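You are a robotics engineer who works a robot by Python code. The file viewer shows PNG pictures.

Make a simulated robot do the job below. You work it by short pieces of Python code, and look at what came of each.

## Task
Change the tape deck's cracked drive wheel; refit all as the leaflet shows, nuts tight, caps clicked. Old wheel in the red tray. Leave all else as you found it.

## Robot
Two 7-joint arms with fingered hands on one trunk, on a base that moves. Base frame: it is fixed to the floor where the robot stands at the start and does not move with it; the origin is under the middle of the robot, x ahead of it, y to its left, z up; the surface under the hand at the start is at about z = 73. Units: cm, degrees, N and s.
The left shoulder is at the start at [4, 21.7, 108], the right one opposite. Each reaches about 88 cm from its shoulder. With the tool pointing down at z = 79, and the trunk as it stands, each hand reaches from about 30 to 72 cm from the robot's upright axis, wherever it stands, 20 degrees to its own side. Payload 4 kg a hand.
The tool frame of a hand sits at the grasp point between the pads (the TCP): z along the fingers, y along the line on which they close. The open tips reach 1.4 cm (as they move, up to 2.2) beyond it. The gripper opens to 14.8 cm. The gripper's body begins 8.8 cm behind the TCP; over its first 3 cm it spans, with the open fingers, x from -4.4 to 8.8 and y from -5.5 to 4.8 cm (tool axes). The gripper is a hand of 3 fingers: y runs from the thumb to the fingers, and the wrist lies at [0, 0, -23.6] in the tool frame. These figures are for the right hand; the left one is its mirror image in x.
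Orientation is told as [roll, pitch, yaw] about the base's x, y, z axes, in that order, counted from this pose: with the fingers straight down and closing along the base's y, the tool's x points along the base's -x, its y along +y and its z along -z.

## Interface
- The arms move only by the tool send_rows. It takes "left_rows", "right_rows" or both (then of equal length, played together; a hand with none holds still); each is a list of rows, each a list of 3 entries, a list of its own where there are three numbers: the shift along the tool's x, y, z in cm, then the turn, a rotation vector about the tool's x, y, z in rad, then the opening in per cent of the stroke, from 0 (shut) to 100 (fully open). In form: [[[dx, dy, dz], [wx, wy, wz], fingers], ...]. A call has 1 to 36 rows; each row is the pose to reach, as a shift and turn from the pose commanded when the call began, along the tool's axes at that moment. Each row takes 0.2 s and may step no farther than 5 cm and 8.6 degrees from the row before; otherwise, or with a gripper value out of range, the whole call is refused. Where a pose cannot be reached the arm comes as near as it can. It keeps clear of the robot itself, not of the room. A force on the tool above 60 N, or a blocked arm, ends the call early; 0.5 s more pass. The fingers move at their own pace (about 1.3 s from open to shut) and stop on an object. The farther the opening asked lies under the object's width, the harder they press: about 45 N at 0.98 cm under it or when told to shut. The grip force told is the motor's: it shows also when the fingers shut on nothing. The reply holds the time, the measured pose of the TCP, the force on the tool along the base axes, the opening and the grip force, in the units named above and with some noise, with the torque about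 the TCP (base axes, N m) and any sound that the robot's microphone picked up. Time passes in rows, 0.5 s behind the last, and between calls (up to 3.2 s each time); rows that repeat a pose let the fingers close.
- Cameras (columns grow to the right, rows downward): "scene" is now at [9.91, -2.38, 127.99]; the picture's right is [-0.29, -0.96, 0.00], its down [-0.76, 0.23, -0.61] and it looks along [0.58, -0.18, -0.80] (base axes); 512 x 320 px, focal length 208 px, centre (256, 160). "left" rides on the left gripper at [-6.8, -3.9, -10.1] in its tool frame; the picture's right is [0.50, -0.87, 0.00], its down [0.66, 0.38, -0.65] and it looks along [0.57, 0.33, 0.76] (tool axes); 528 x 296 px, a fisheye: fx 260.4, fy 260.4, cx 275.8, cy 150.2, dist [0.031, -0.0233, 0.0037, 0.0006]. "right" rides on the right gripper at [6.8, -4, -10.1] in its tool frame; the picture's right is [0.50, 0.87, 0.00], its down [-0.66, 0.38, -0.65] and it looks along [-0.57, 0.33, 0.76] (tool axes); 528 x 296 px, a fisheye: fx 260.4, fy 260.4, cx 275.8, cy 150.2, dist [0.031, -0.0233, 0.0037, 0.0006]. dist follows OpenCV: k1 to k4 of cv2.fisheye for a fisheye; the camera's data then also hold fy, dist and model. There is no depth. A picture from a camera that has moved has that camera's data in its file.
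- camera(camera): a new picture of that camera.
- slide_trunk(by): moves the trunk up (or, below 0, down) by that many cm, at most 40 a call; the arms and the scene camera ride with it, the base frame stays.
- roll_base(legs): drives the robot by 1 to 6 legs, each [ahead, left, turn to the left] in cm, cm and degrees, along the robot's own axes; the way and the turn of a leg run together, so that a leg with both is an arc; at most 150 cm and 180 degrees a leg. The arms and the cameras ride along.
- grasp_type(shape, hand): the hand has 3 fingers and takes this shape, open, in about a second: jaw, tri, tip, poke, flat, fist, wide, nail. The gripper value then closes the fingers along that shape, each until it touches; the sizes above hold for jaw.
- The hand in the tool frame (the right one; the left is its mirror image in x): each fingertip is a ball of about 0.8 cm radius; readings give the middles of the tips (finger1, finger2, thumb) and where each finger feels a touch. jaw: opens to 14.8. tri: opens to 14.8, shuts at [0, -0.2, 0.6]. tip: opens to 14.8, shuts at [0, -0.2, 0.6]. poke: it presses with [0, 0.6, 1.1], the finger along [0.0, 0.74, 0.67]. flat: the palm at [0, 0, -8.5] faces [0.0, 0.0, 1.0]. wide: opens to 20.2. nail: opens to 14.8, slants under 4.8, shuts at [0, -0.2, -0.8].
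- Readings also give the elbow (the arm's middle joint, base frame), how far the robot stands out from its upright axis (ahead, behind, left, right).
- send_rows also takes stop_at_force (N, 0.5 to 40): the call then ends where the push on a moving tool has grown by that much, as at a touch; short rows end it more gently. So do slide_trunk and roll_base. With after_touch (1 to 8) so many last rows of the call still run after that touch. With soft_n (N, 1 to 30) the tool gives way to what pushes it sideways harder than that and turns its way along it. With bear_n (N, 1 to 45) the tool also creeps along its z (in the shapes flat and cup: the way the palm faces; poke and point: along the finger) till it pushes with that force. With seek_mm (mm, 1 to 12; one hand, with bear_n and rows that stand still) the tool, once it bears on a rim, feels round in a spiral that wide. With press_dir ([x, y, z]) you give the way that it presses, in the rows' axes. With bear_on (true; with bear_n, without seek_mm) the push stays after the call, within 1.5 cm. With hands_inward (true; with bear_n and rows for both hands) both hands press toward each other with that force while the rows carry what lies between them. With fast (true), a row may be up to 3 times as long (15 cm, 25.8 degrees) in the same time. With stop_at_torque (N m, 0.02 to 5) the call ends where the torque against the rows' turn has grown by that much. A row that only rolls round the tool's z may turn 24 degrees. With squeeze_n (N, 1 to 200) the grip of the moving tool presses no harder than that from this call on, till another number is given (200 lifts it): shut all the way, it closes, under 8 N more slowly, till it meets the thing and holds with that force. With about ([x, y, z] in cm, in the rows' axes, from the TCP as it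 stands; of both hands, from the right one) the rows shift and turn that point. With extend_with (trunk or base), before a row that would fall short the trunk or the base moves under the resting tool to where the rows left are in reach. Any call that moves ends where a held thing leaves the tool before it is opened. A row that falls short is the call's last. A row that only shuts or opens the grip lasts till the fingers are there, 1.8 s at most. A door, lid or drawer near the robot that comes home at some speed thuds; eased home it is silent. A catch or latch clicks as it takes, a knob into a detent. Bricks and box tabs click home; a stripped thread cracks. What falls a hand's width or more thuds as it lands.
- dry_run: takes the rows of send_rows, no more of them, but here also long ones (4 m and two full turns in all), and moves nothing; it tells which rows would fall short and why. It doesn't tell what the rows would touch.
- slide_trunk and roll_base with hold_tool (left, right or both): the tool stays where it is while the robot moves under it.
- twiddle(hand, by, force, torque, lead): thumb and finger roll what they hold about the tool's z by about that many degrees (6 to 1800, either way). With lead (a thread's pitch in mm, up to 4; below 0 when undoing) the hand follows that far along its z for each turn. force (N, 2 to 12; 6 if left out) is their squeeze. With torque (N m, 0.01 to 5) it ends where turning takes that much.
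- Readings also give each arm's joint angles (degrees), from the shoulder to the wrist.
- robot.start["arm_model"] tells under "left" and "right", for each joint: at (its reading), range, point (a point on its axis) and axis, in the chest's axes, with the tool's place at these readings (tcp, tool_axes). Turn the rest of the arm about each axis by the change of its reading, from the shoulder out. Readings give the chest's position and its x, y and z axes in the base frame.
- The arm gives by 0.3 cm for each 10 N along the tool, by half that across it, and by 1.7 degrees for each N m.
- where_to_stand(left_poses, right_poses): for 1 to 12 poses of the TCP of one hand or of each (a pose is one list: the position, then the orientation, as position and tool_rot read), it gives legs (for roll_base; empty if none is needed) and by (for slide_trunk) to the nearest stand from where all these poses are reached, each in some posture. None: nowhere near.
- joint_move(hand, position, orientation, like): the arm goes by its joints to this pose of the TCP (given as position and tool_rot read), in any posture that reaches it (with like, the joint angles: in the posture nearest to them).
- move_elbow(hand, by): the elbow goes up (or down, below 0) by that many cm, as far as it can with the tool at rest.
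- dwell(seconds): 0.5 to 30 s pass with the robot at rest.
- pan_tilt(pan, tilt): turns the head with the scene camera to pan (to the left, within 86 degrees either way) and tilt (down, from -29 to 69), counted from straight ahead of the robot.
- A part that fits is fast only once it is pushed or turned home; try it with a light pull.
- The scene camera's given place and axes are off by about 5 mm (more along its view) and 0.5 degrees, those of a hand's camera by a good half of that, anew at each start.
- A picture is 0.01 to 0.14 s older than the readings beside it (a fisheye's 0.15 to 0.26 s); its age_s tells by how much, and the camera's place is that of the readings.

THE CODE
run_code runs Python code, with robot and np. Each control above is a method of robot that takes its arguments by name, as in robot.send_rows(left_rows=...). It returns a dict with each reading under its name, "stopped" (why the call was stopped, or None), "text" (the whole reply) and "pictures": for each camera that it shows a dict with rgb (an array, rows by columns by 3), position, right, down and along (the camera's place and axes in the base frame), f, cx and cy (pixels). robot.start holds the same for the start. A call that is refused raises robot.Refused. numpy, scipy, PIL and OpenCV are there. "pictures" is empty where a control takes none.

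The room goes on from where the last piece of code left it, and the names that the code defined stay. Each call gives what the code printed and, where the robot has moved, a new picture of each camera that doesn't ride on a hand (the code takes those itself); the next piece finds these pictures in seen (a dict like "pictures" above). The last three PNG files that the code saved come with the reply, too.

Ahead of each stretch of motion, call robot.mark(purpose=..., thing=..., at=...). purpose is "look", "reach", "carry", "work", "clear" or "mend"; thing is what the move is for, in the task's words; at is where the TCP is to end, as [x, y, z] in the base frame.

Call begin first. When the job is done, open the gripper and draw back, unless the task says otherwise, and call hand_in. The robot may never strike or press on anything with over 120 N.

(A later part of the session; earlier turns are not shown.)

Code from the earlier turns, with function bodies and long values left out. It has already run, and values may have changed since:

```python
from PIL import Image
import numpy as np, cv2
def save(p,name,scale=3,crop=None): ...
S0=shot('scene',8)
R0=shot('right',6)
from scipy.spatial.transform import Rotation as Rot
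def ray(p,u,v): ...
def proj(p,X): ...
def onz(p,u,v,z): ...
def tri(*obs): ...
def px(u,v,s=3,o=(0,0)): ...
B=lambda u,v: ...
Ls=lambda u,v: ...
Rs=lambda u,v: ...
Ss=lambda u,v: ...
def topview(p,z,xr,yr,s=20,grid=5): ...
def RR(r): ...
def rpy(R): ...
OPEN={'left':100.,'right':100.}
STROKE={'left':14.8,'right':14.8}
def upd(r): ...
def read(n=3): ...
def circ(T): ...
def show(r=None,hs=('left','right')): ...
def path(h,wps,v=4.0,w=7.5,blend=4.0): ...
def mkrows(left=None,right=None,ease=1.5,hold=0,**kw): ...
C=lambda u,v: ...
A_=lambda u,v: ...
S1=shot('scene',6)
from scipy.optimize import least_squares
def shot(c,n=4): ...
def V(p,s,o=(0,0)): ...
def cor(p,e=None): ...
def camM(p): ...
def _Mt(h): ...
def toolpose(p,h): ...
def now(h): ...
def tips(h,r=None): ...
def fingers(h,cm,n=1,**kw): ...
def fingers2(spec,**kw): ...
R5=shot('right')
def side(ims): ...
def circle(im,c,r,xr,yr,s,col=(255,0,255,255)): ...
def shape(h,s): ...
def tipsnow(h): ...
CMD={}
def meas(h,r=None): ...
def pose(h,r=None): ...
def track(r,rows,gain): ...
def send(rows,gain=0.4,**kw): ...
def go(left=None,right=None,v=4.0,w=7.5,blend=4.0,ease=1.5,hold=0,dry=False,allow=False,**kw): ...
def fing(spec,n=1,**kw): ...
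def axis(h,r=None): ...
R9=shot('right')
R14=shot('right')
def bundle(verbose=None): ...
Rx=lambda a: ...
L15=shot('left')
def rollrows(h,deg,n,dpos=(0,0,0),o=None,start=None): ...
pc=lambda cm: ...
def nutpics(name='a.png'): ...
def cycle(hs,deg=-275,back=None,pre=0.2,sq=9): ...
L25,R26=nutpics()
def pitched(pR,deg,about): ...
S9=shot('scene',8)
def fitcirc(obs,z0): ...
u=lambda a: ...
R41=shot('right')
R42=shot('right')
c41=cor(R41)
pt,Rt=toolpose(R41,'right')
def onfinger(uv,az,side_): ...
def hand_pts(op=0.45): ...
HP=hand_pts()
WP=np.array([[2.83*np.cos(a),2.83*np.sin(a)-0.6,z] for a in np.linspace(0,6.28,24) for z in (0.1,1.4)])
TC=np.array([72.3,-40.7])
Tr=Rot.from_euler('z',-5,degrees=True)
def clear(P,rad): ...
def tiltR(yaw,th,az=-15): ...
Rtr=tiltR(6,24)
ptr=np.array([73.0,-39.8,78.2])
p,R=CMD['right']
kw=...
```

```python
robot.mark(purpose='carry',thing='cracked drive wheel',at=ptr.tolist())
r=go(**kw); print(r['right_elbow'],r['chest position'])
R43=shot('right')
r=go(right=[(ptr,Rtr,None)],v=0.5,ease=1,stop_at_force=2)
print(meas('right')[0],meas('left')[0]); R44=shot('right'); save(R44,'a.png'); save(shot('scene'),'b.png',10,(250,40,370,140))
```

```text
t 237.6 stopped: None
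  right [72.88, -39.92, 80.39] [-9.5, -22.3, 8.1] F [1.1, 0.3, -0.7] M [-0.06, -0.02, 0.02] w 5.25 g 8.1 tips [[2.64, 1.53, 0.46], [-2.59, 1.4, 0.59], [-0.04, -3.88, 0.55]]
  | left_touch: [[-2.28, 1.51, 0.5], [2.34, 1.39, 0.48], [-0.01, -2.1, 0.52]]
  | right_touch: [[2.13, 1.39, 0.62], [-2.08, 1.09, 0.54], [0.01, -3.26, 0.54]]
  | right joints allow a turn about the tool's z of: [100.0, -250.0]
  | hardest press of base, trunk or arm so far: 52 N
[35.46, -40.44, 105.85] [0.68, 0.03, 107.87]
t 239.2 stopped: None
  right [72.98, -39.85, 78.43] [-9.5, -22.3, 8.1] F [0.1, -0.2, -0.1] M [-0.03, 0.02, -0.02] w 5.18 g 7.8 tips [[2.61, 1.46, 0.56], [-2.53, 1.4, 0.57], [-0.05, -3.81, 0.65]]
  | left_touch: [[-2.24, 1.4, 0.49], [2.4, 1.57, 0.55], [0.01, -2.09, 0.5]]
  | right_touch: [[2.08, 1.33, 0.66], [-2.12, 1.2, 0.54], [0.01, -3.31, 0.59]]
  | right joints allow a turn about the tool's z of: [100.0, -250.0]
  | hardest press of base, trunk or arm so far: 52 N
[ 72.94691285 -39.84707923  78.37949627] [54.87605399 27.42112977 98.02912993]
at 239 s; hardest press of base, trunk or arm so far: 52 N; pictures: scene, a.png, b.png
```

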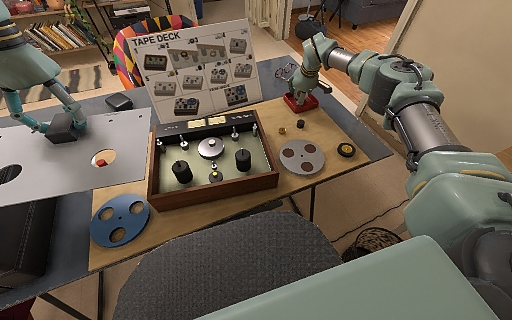

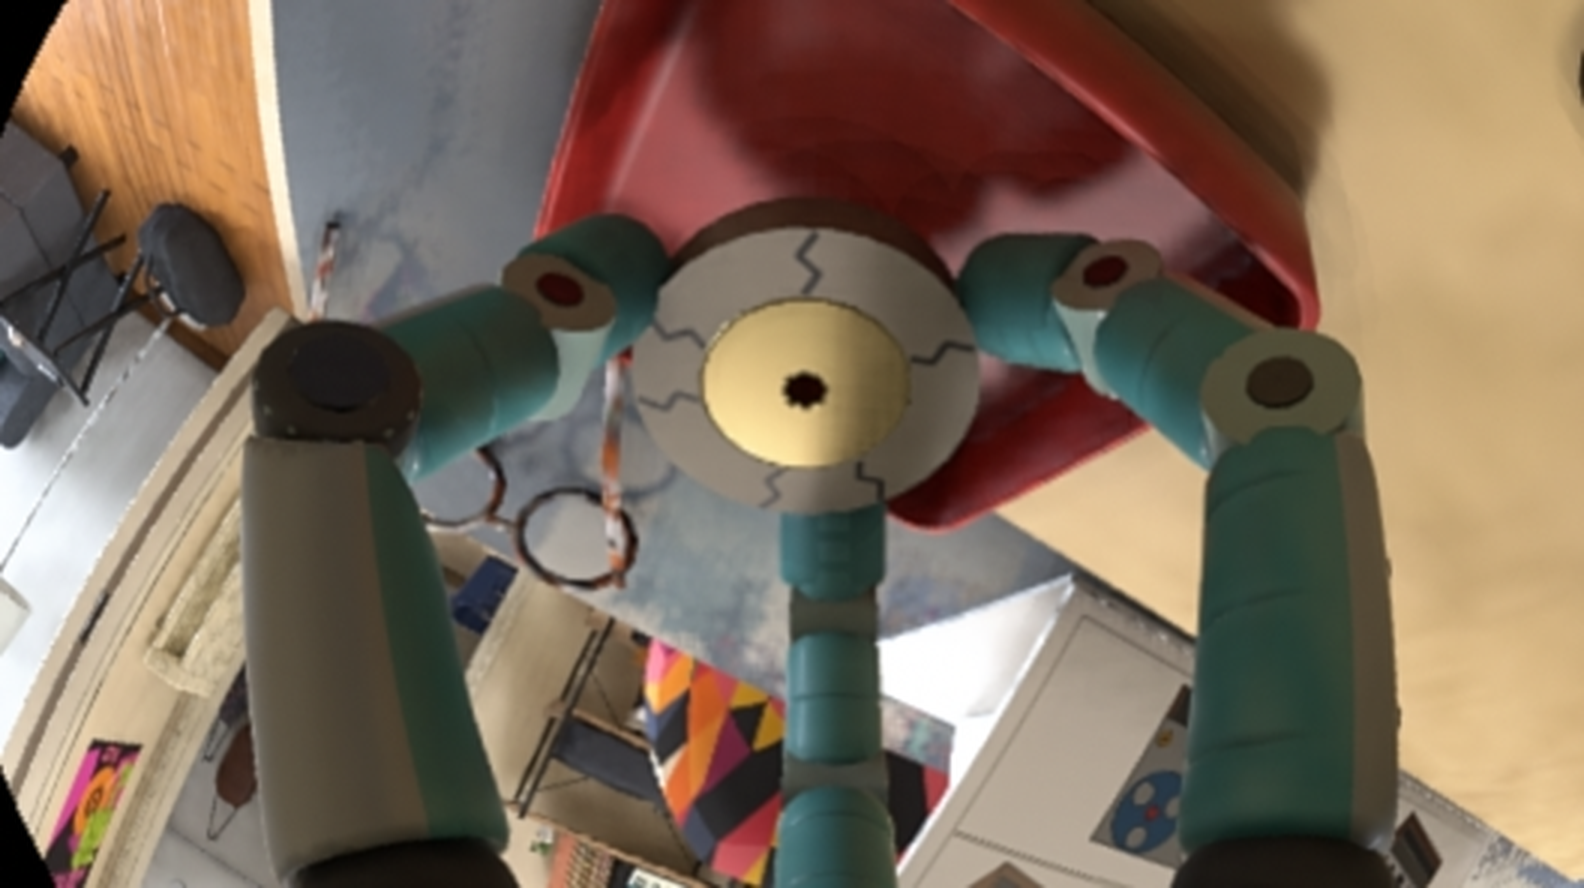

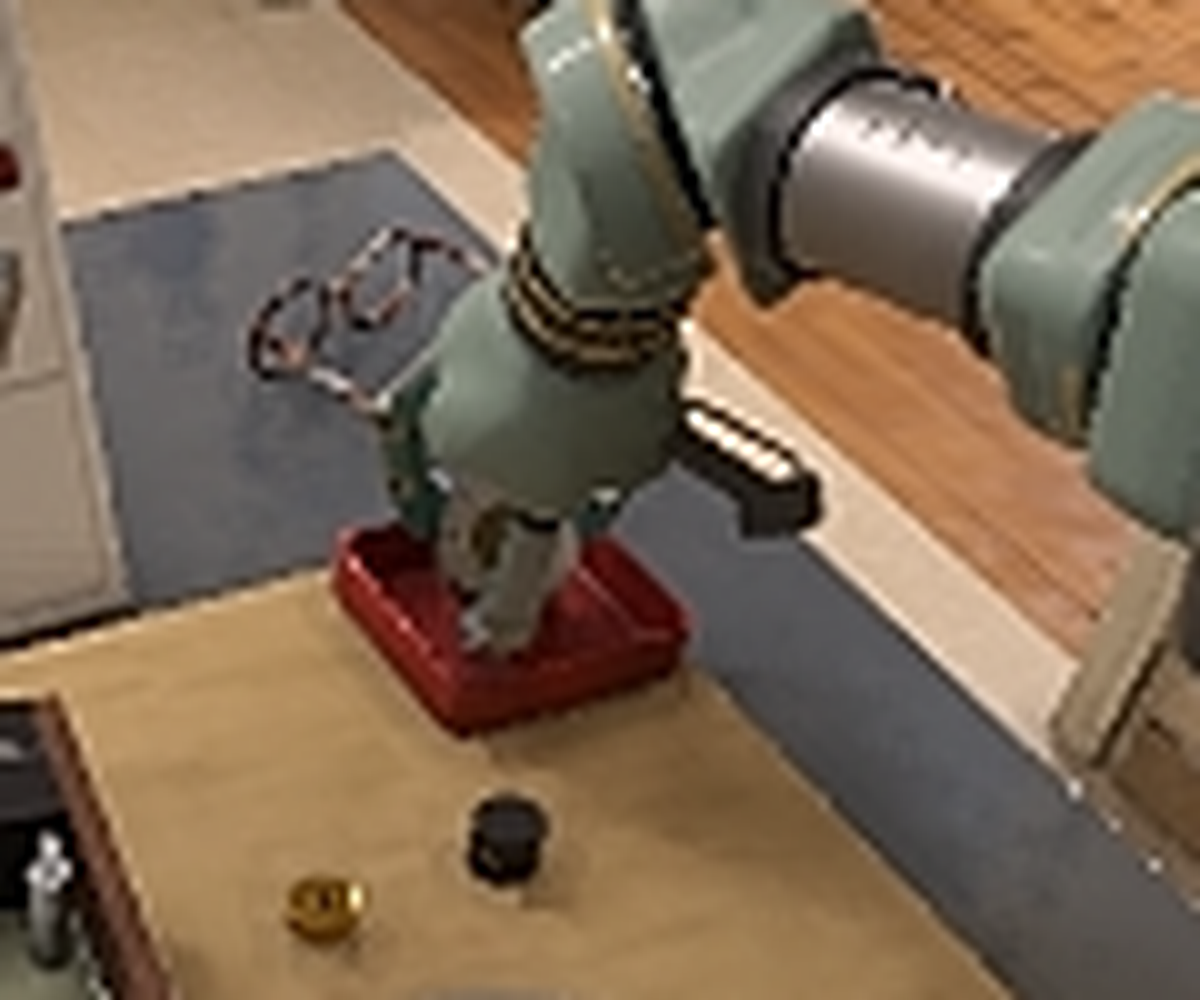

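```python
robot.mark(purpose='clear',thing='cracked drive wheel',at=[71,-40,85])
r=fing({'right':5.9})
p,R=CMD['right']; NW=np.array([43.9,-44.05]); c=NW+0.6*u(96)
robot.mark(purpose='reach',thing='new drive wheel',at=[43.85,-43.45,75.65])
r=go(right=[(p+[-0.5,0,7],None,None,2.5),([56,-43,86],tiltR(6,10),7.6),(np.r_[c,84],6,7.6),(np.r_[c,79.5],6,7.6,2)],v=4,blend=3,ease=2,hold=1)
R45=shot('right',6); S10=shot('scene',6); save(R45,'a.png'); save(S10,'b.png',10,(270,70,380,180)); print(meas('right')[0]); save(shot('left'),'c.png')
```

```text
t 240.2 stopped: None
  right [73.01, -39.83, 78.43] [-9.5, -22.3, 8.1] F [0.4, -0.5, 0.5] M [0.0, 0.01, -0.01] w 5.95 g 0.1 tips [[3.07, 1.71, 0.59], [-3.05, 1.79, 0.64], [-0.03, -3.99, 0.6]]
  | left_mean force: [0.0, -0.33, -5.67]
  | left_touch: [[-2.37, 1.54, 0.45], [2.32, 1.51, 0.53], [0.05, -2.09, 0.5]]
  | right_mean force: [0.1, 0.11, 0.05]
  | right joints allow a turn about the tool's z of: [100.0, -250.0]
  | hardest press of base, trunk or arm so far: 52 N
t 244.5 stopped: None
  right [43.81, -43.42, 79.55] [0.0, 0.1, 5.9] F [-0.3, 0.1, 0.2] M [-0.03, 0.01, 0.01] w 7.6 g 0.1 tips [[4.06, 2.32, 0.65], [-4.03, 2.28, 0.55], [0.05, -4.61, 0.57]]
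  | left_touch: [[-2.29, 1.55, 0.57], [2.29, 1.46, 0.4], [-0.03, -2.04, 0.56]]
  | right joints allow a turn about the tool's z of: [90.0, -260.0]
  | hardest press of base, trunk or arm so far: 52 N
[ 43.79131735 -43.3891318   79.535872  ]
at 245 s; hardest press of base, trunk or arm so far: 52 N; pictures: scene, a.png, b.png, c.png
```

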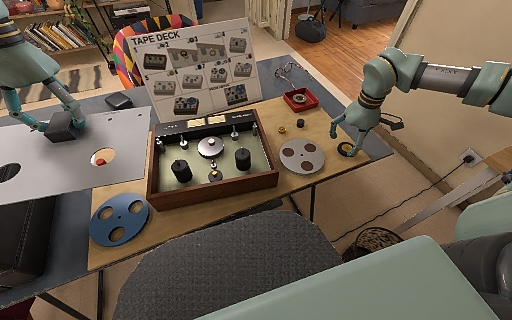

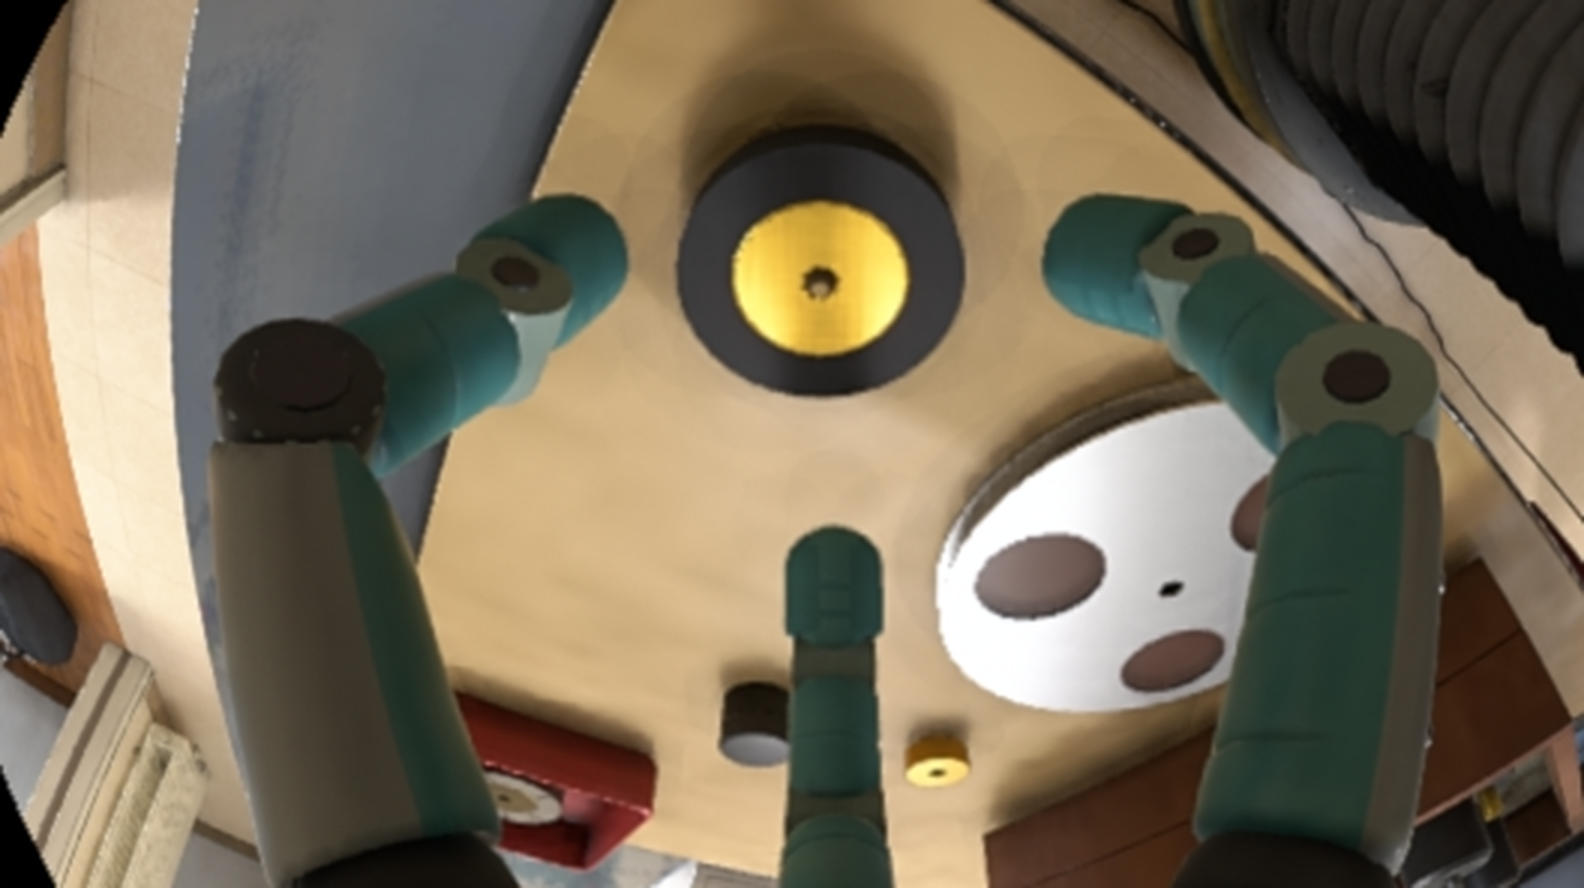

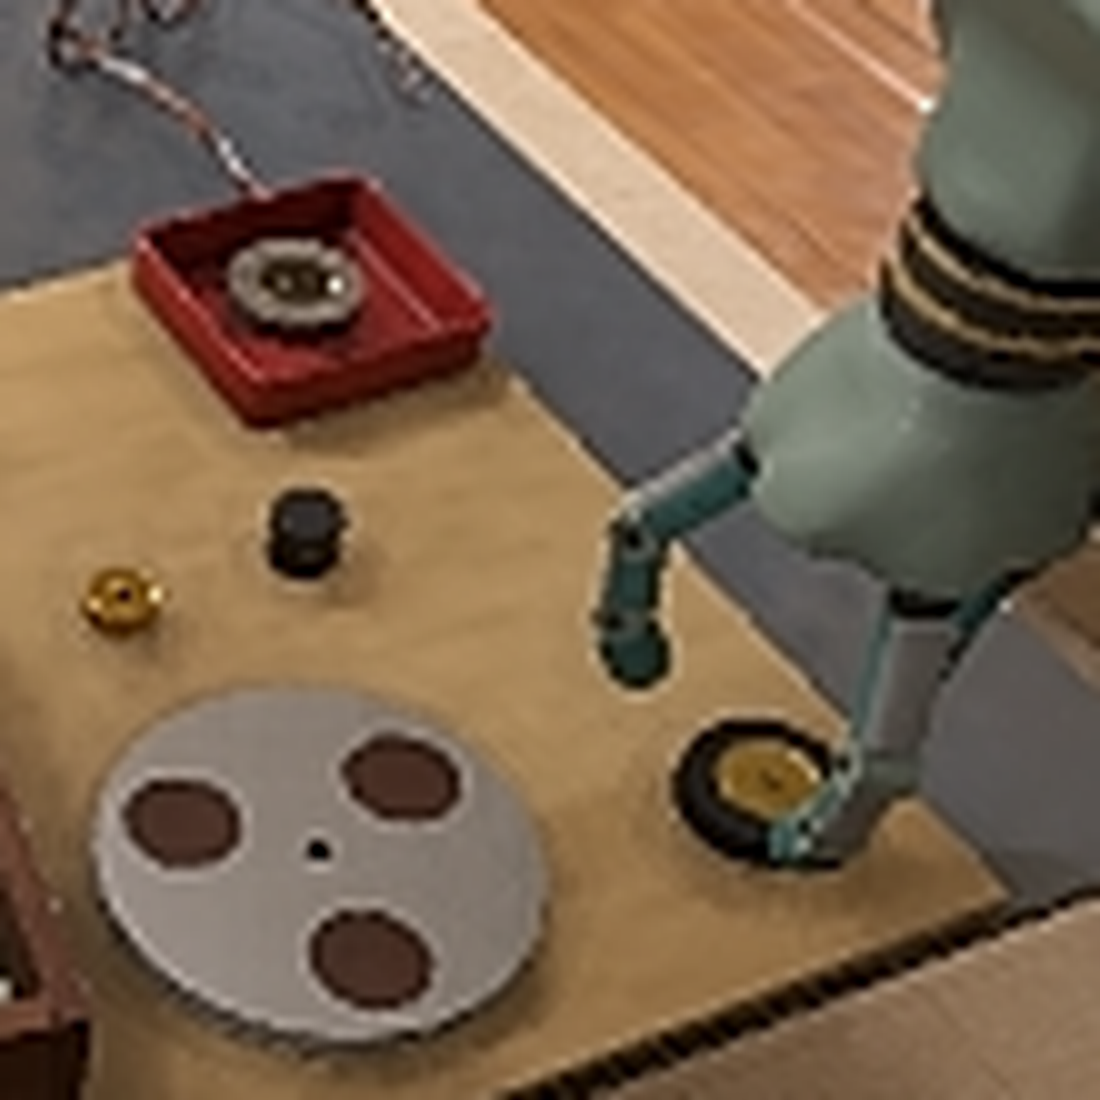

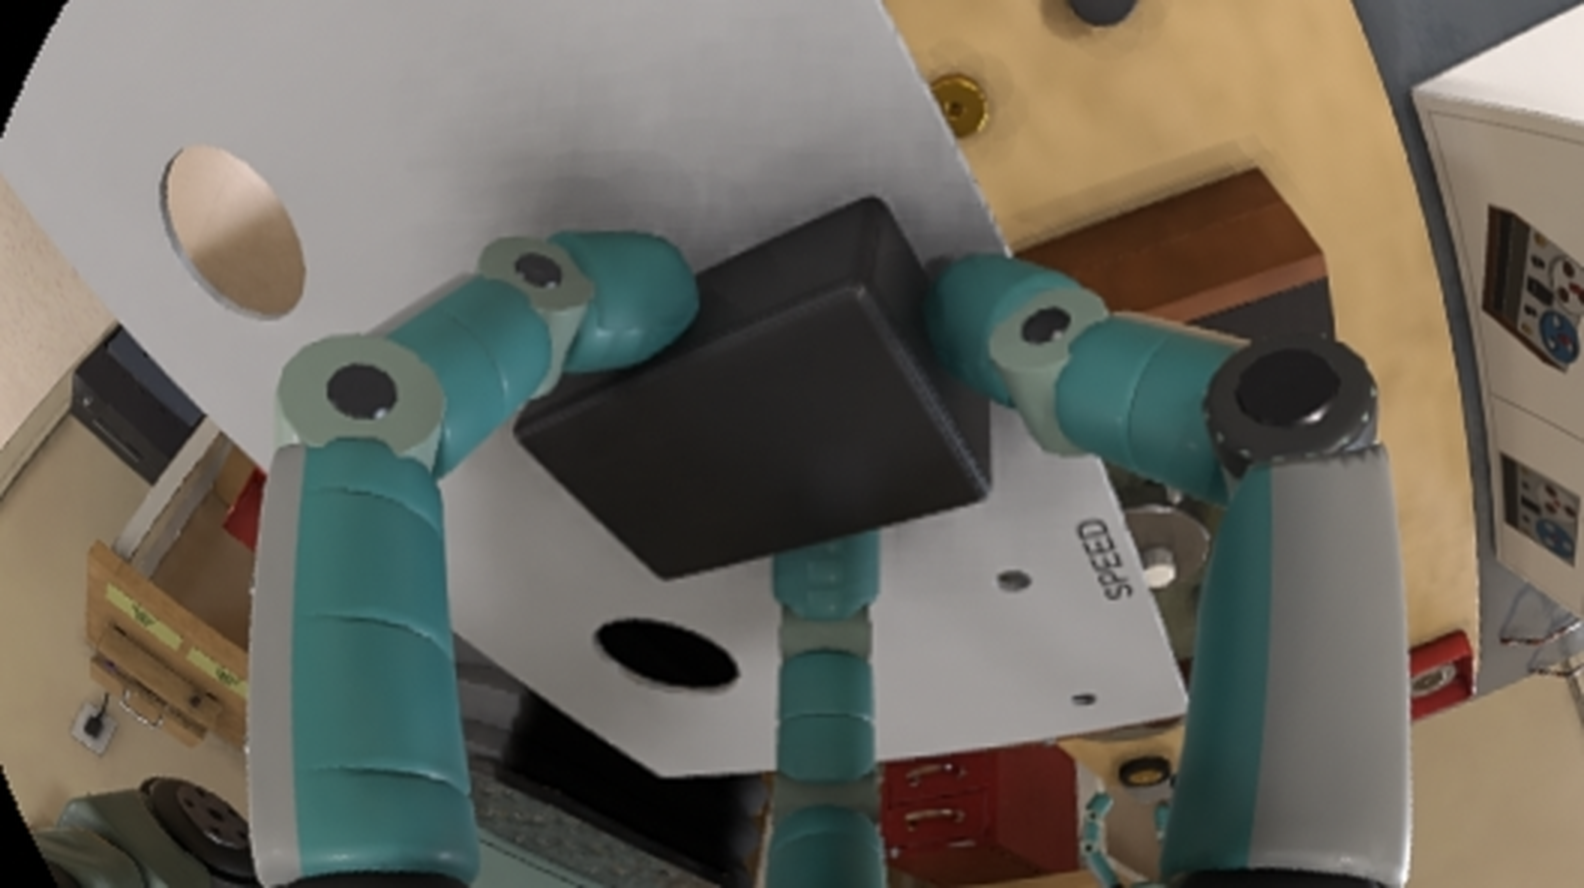

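```python
import inspect
R46=shot('right'); S12=shot('scene')
save(R46,'a.png',3); save(S12,'b.png',3)
print(CMD['right'][0],rpy(CMD['right'][1]),meas('right')[0],OPEN,STROKE)
```

```text
[ 43.83780263 -43.45292734  79.49967313] [-2.31518733e-04 -3.39336168e-05  5.99990180e+00] [ 43.79131735 -43.3891318   79.535872  ] {'left': 0.0, 'right': 51.35} {'left': 14.8, 'right': 14.8}
at 245 s; hardest press of base, trunk or arm so far: 52 N; pictures: a.png, b.png
```

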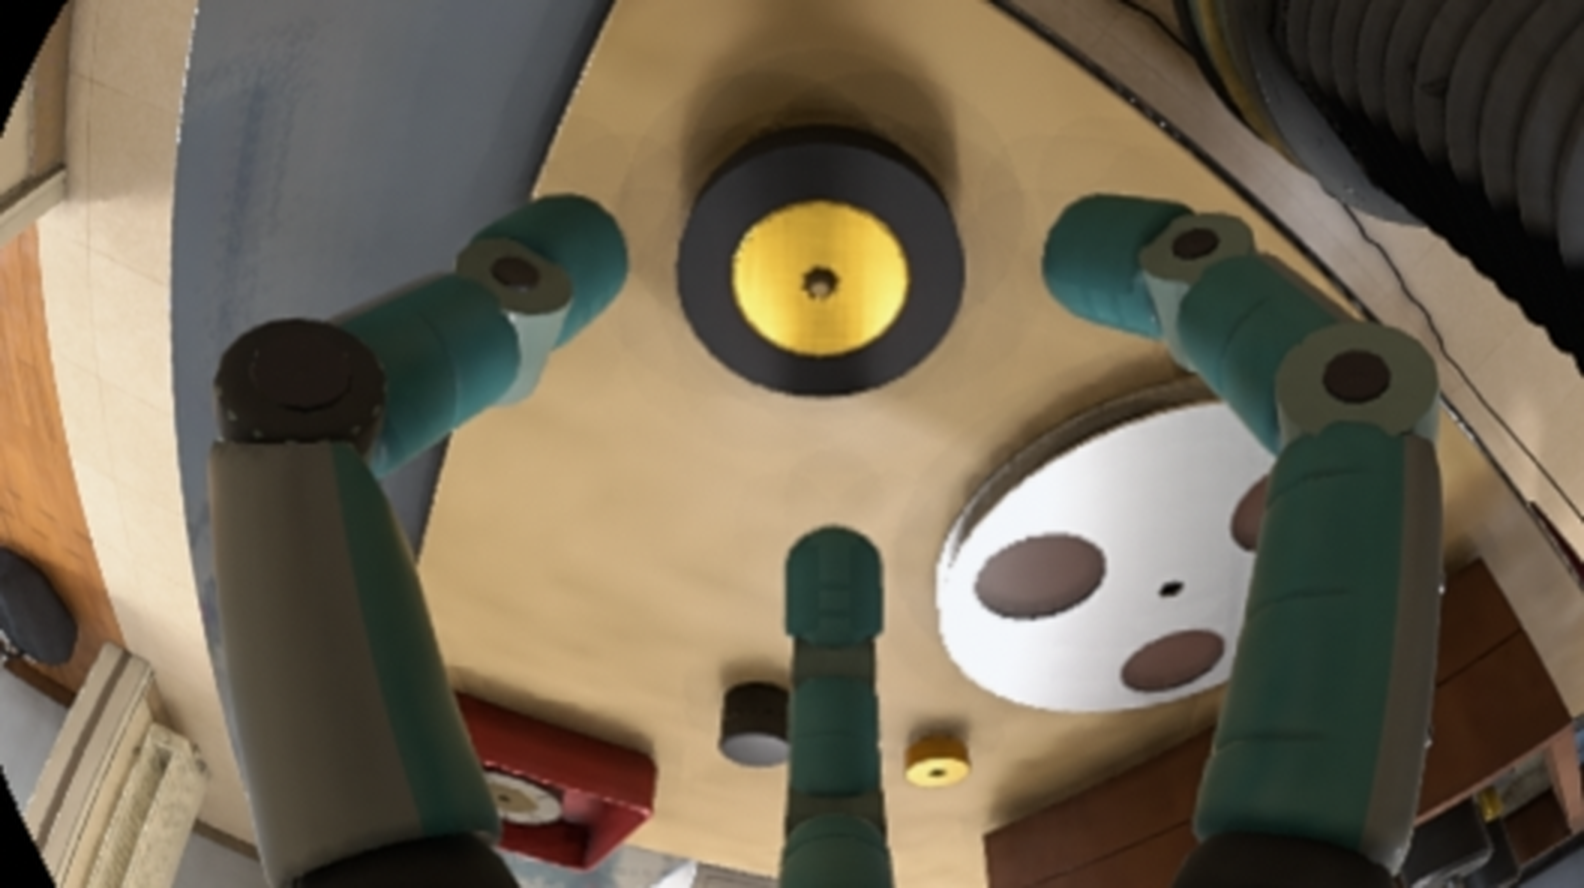

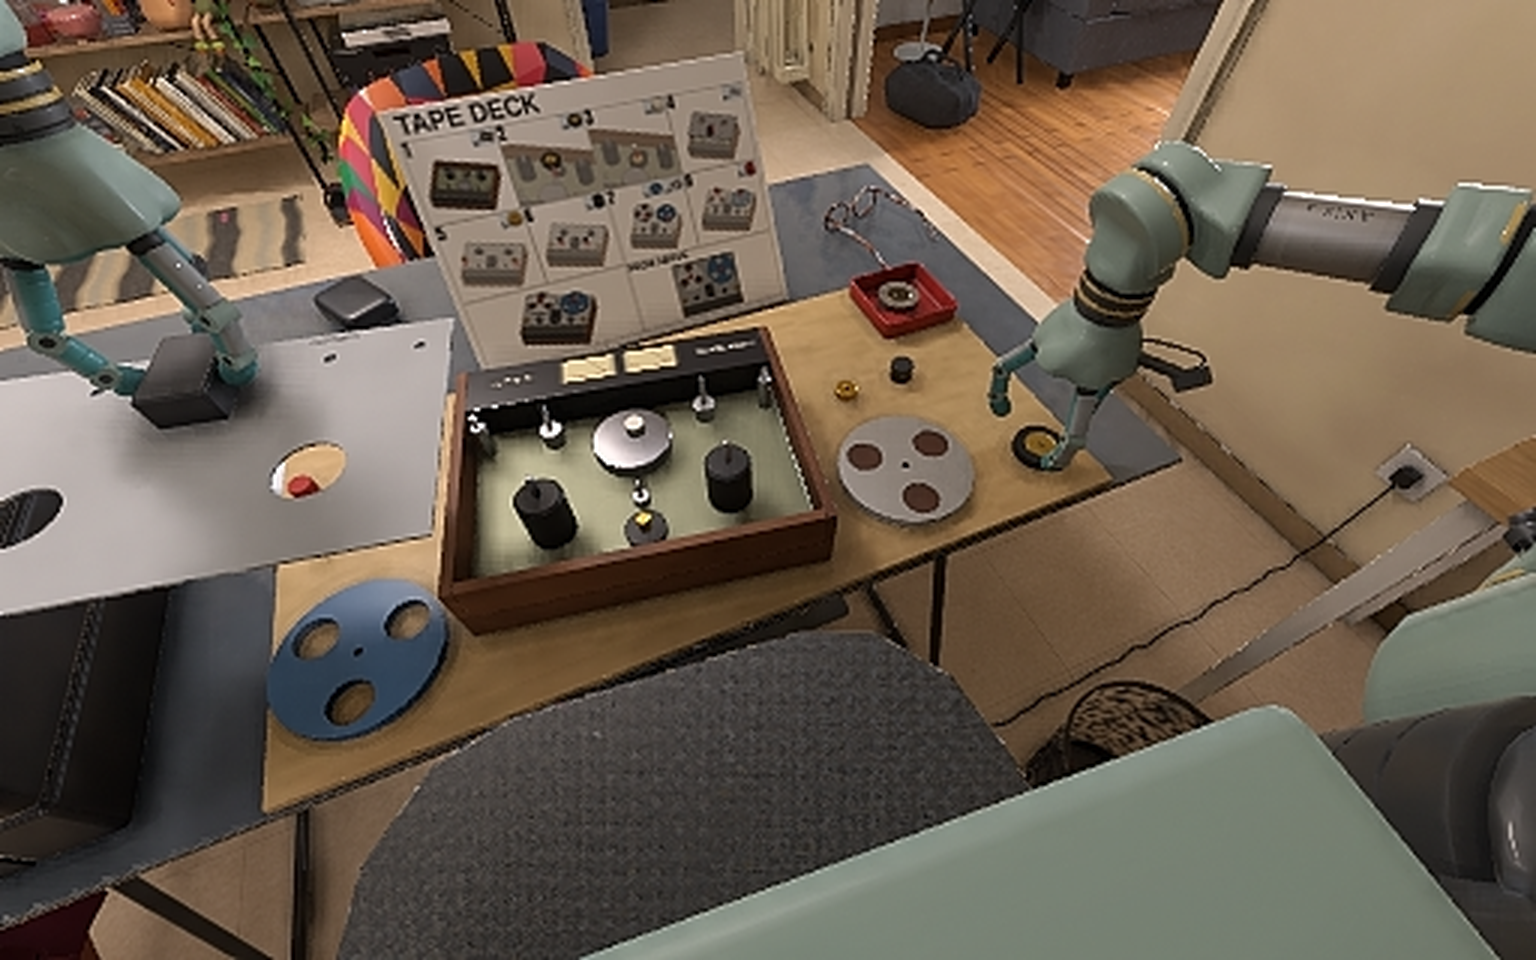

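```python
save(R46,'a.png',12,(215,35,330,140))
save(S12,'b.png',16,(325,130,375,170))
save(R42,'c.png',3)
```

```text
at 245 s; hardest press of base, trunk or arm so far: 52 N; pictures: a.png, b.png, c.png
```

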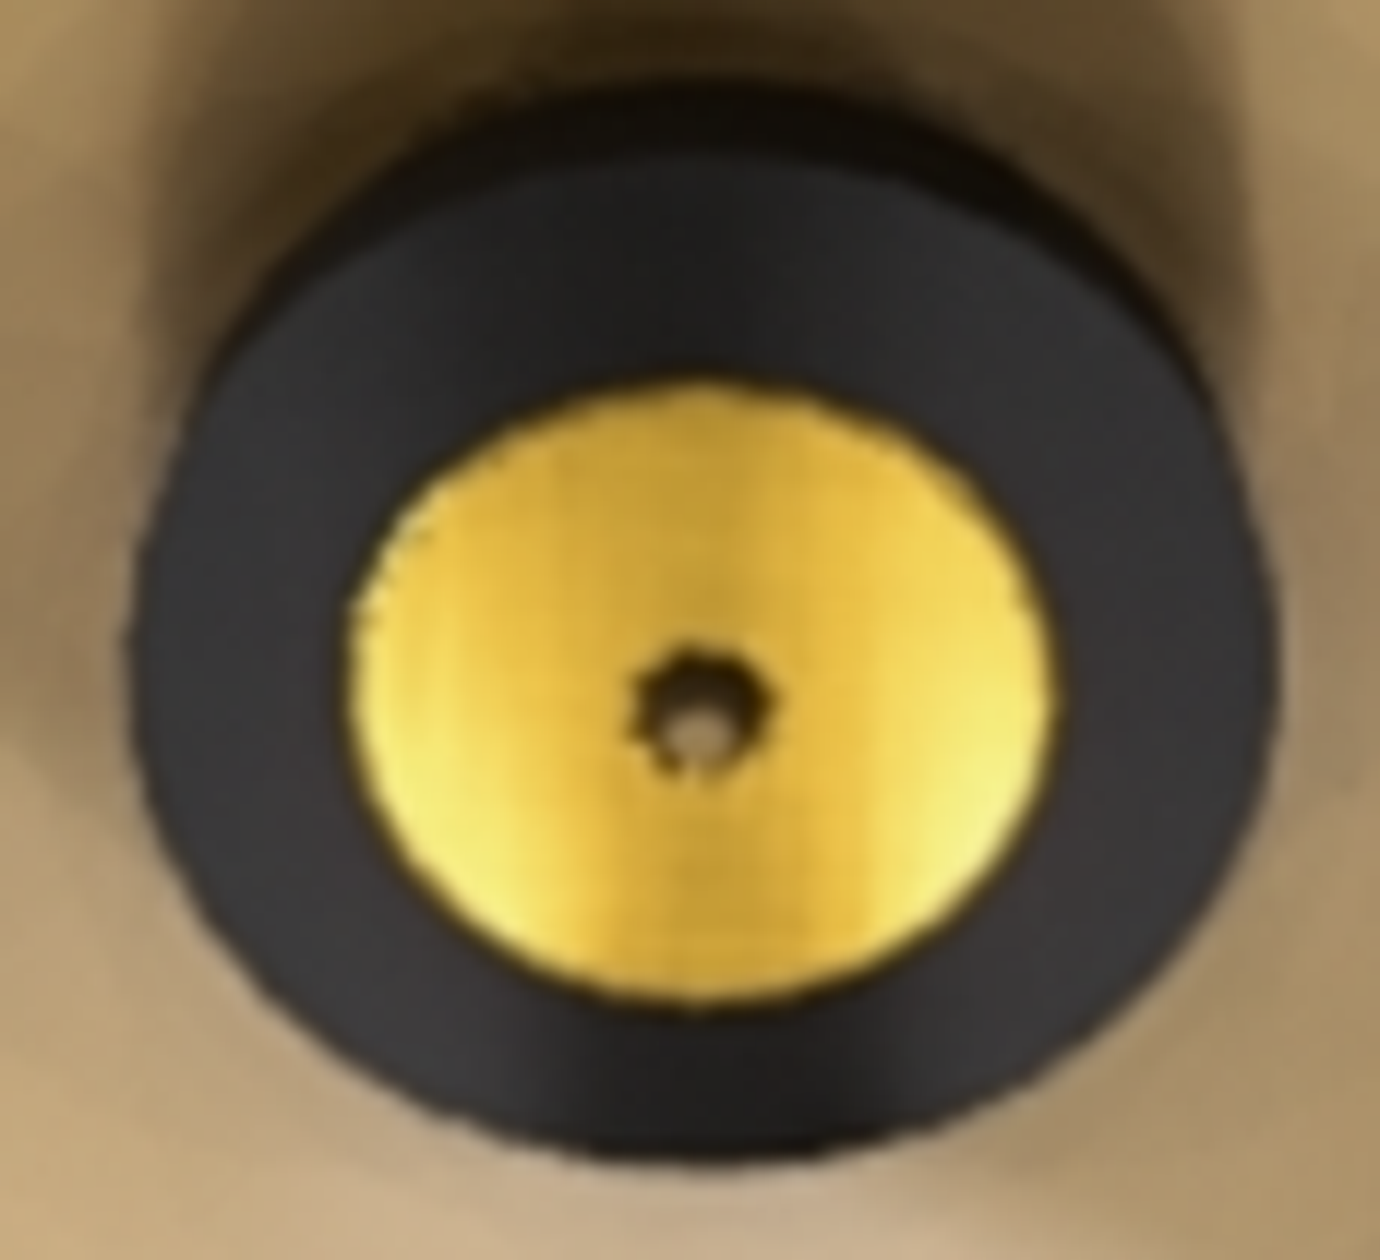

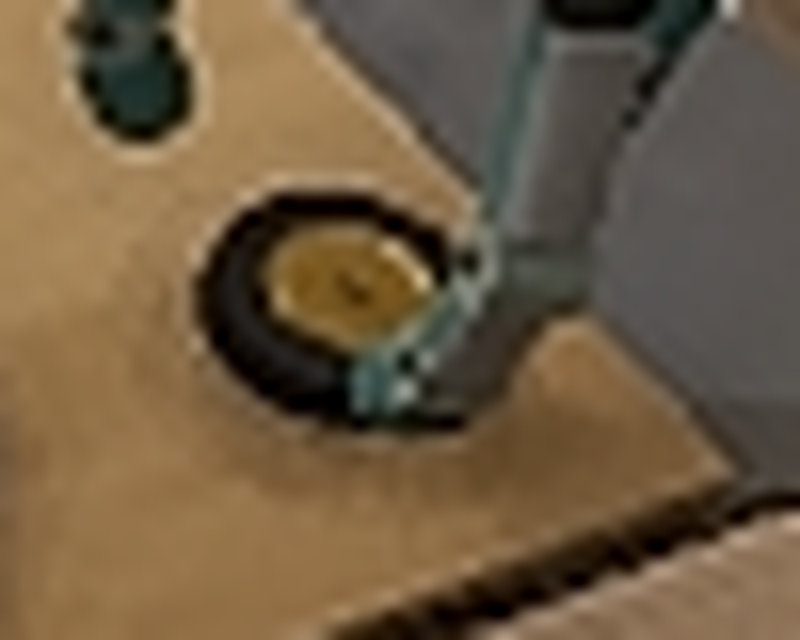

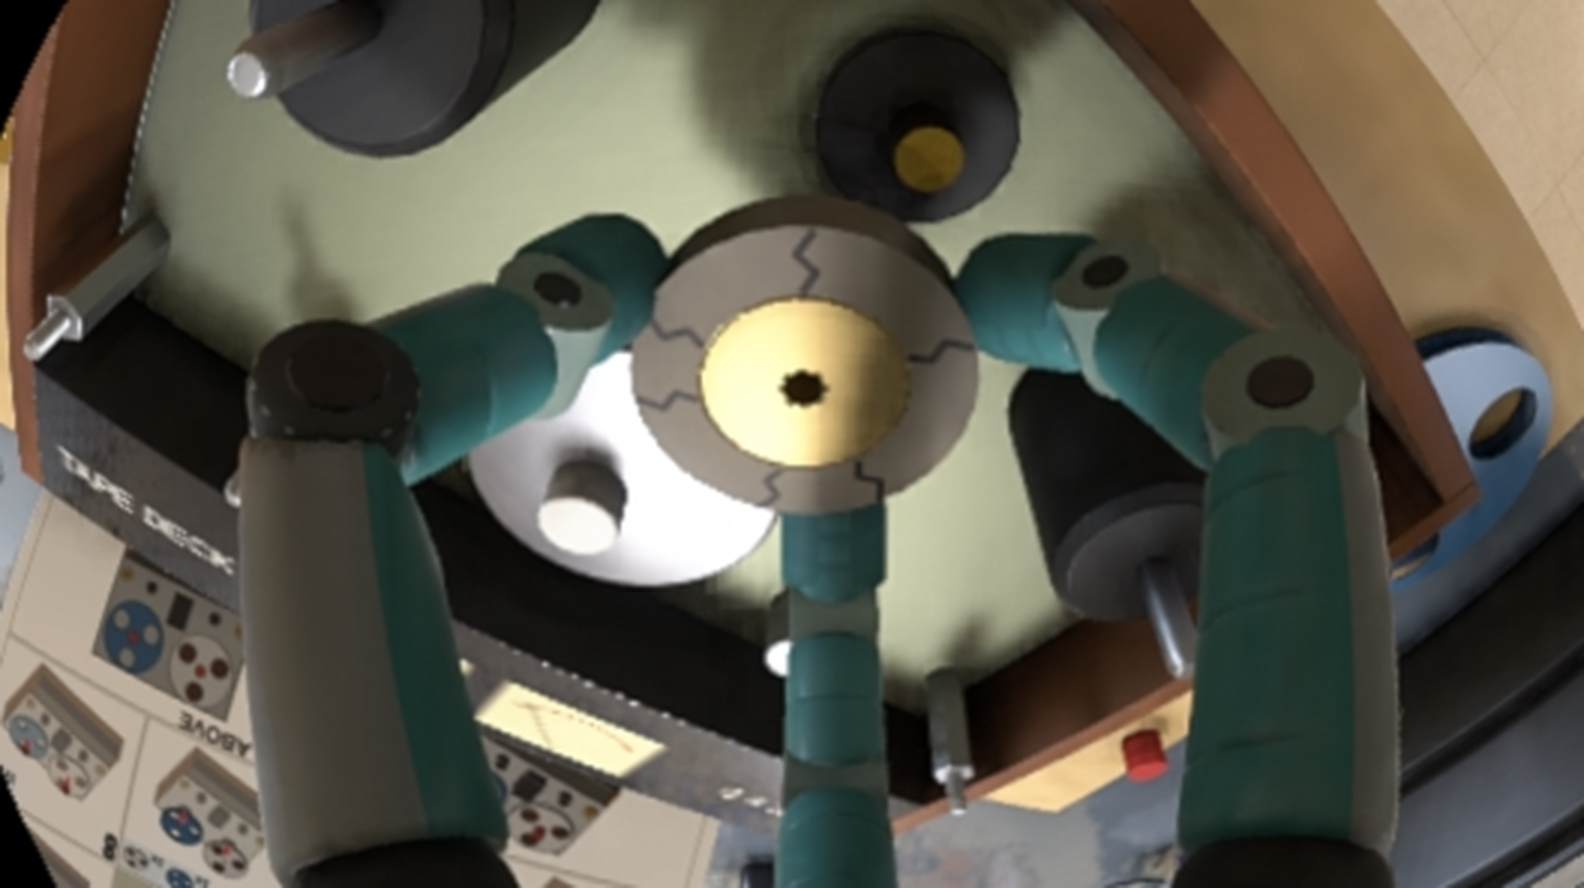

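```python
v=V(R46,12,(215,35))
top=[v(700,150),v(400,225),v(1000,215),v(128,640),v(1281,670),v(700,1168),v(300,1020),v(1100,1030),v(165,860),v(1245,860)]
bot=[v(700,78),v(400,160),v(1000,150),v(540,100),v(860,98)]
for z in (74.9,75.1,75.3,75.5,75.8):
    P=np.array([onz(cor(p),a,b,z) for p,a,b in top]); c,r=circ(P[[0,3,5]]) if False else (None,None)
    s=least_squares(lambda x:np.linalg.norm(P[:,:2]-x[:2],axis=1)-x[2],[43.9,-44,2.8]); 
    h=onz(cor(R46),*px(702,712,12,(215,35)),z)
    zb=least_squares(lambda q:[np.linalg.norm(onz(cor(p),a,b,q[0])[:2]-s.x[:2])-s.x[2] for p,a,b in bot],[74.1]).x
    print(z,s.x.round(2),np.abs(s.fun).max().round(3),'hole',h.round(2),'bottom z',zb.round(2))
# old wheel in R42
v=V(R42,3)
top2=[v(808,225),v(632,365),v(978,370),v(805,513),v(700,262),v(920,270),v(690,470),v(920,470)]
bot2=[v(808,195),v(740,207),v(880,210)]
p,R=toolpose(R42,'right'); print(p,rpy(R))
for dz in (-0.3,-0.1,0.1,0.3):
    z=p[2]+dz
    P=np.array([onz(cor(q),a,b,z) for q,a,b in top2])
    s=least_squares(lambda x:np.linalg.norm(P[:,:2]-x[:2],axis=1)-x[2],[47,0,2.8]); 
    h=onz(cor(R42),*px(803,387),z)
    zb=least_squares(lambda q:[np.linalg.norm(onz(cor(pp),a,b,q[0])[:2]-s.x[:2])-s.x[2] for pp,a,b in bot2],[z-1]).x
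    print(dz,s.x.round(2),'hole in tool',R.inv().apply(h-p).round(2),'thick',(z-zb).round(2))
print(tri(V(R46,12,(215,35))(702,712),V(S12,16,(325,130))(350,287)), tri((cor(R46),)+px(702,712,12,(215,35)),(cor(S12),)+px(350,287,16,(325,130))))
```

```text
74.9 [ 44.28 -43.39   3.1 ] 0.036 hole [ 44.33 -43.37  74.9 ] bottom z [73.72]
75.1 [ 44.19 -43.45   3.06] 0.035 hole [ 44.24 -43.43  75.1 ] bottom z [73.93]
75.3 [ 44.1  -43.51   3.02] 0.035 hole [ 44.15 -43.5   75.3 ] bottom z [74.15]
75.5 [ 44.01 -43.58   2.97] 0.034 hole [ 44.06 -43.56  75.5 ] bottom z [74.36]
75.8 [ 43.88 -43.67   2.91] 0.033 hole [ 43.93 -43.66  75.8 ] bottom z [74.69]
[46.85813055 -0.09153953 84.33563065] [ 2.24214116e-01 -1.79617446e-03  6.01386512e+00]
-0.3 [47.24 -0.54  2.85] hole in tool [-0.33 -0.51  0.3 ] thick [1.34]
-0.1 [47.11 -0.62  2.79] hole in tool [-0.2  -0.58  0.1 ] thick [1.31]
0.1 [46.99 -0.71  2.74] hole in tool [-0.07 -0.65 -0.1 ] thick [1.29]
0.3 [46.87 -0.79  2.69] hole in tool [ 0.07 -0.72 -0.3 ] thick [1.26]
(array([ 43.71, -43.67,  75.95]), [0.15, 0.15]) (array([ 43.63, -43.84,  76.31]), [0.06, 0.06])
at 245 s; hardest press of base, trunk or arm so far: 52 N; pictures: none, as the robot has not moved
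```

```python
print(tri((cor(R46),)+px(1171,589),(cor(S12),)+px(905,464)))
print(onz(cor(R46),*px(1171,589),75.6),onz(cor(S12),*px(905,464),75.6))
print(tri((cor(R46),)+px(937,772),(cor(S12),)+px(846,386)))
names=[k for k,x in globals().items() if isinstance(x,dict) and 'rgb' in x and 'position' in x]
for k in names:
    p=globals()[k]
    try: uv=proj(cor(p),[44.0,-43.6,75.5])[0]
    except Exception as e: continue
    h,w=np.asarray(p['rgb']).shape[:2]
    d=np.array([44.0,-43.6,75.5])-np.array(p['position'])
    if 0<uv[0]<w and 0<uv[1]<h and d@np.array(p['along'])>0: print(k,p.get('cam'),uv.round(0),np.round(p['position'],1),round(np.linalg.norm(d),1))
```

```text
(array([ 46.01, -28.82,  75.49]), [0.01, 0.01])
[ 45.9384569  -28.97594987  75.6       ] [ 45.94111916 -28.77060164  75.6       ]
(array([ 59.  , -27.04,  75.65]), [0.06, 0.06])
S0 scene [344. 149.] [  9.9  -2.4 128. ] 74.9
R0 right [153.  20.] [ 29.  -31.7 112.1] 41.3
L1 left [465. 202.] [ 52.5  12.1 103.2] 62.8
S1 scene [344. 148.] [ 10.   -2.3 127.6] 74.7
L2 left [475. 225.] [52.8 12.2 97.5] 60.6
S3 scene [344. 149.] [ 10.   -2.2 128. ] 75.0
L4 left [481. 284.] [61.4 35.9 89.2] 82.5
S5 scene [344. 149.] [  9.9  -2.3 128. ] 75.0
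L6 left [468. 213.] [ 52.7  12.2 100.6] 61.8
R9 right [19. 29.] [ 38.6 -31.2  85.8] 17.0
L7 left [477. 231.] [52.8 12.3 95.8] 60.1
L8 left [469. 214.] [ 52.8  12.3 100.2] 61.7
L9 left [528. 268.] [47.3 30.8 85.7] 75.2
L11 left [428. 244.] [64.  11.1 99. ] 62.8
L13 left [432. 259.] [64.1 11.  95.2] 61.5
L14 left [448. 295.] [69.5 30.  89.7] 79.1
L15 left [164.  20.] [ 55.7  15.  101. ] 64.9
S6 scene [344. 149.] [  9.9  -2.2 128.1] 75.1
L20 left [441. 257.] [64.3 17.5 97. ] 67.9
R21 right [299. 249.] [60.1 -9.  95. ] 42.9
L21 left [442. 257.] [64.3 17.5 97. ] 67.9
R24 right [159. 227.] [54.5 -8.2 95.1] 41.8
R25 right [166. 213.] [54.5 -8.2 97.8] 43.2
R26 right [428. 228.] [ 66.7 -27.   88.5] 31.0
L27 left [340. 260.] [60.   5.1 98.5] 56.2
S7 scene [344. 149.] [ 10.   -2.4 128. ] 74.9
L28 left [343. 274.] [59.8  5.3 95.3] 55.0
L29 left [342. 274.] [60.1  5.3 95.3] 55.1
S8 scene [344. 149.] [ 10.1  -2.4 128. ] 74.8
L30 left [340. 268.] [60.3  5.2 96.9] 55.8
L31 left [347. 260.] [61.8  5.2 96.2] 55.9
L32 left [383. 256.] [ 60.6  34.  107.5] 85.6
S9 scene [344. 149.] [ 10.   -2.2 128. ] 75.0
c9 scene [343. 149.] [  9.6  -2.2 129.1] 76.0
R45 right [273.  93.] [ 37.4 -48.   89.7] 16.3
S10 scene [344. 148.] [ 10.   -2.3 127.6] 74.7
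R46 right [273.  93.] [ 37.4 -48.   89.7] 16.3
S12 scene [344. 148.] [ 10.   -2.3 127.6] 74.7
at 245 s; hardest press of base, trunk or arm so far: 52 N; pictures: none, as the robot has not moved
```

```python
def cr(p,c,r,s):
    im=Image.fromarray(np.asarray(p['rgb']).astype(np.uint8)).crop((int(c[0]-r),int(c[1]-r),int(c[0]+r),int(c[1]+r)))
    return im.resize((int(2*r*s),int(2*r*s)),Image.LANCZOS)
ims=[cr(R26,(428,228),35,10),cr(R9,(35,35),35,10)]
side(ims).save('a.png') if side(ims) is not None else None
ims=[cr(R0,(153,25),25,14),cr(S0,(344,149),25,14)]
side(ims).save('b.png')
```

```text
at 245 s; hardest press of base, trunk or arm so far: 52 N; pictures: a.png, b.png
```

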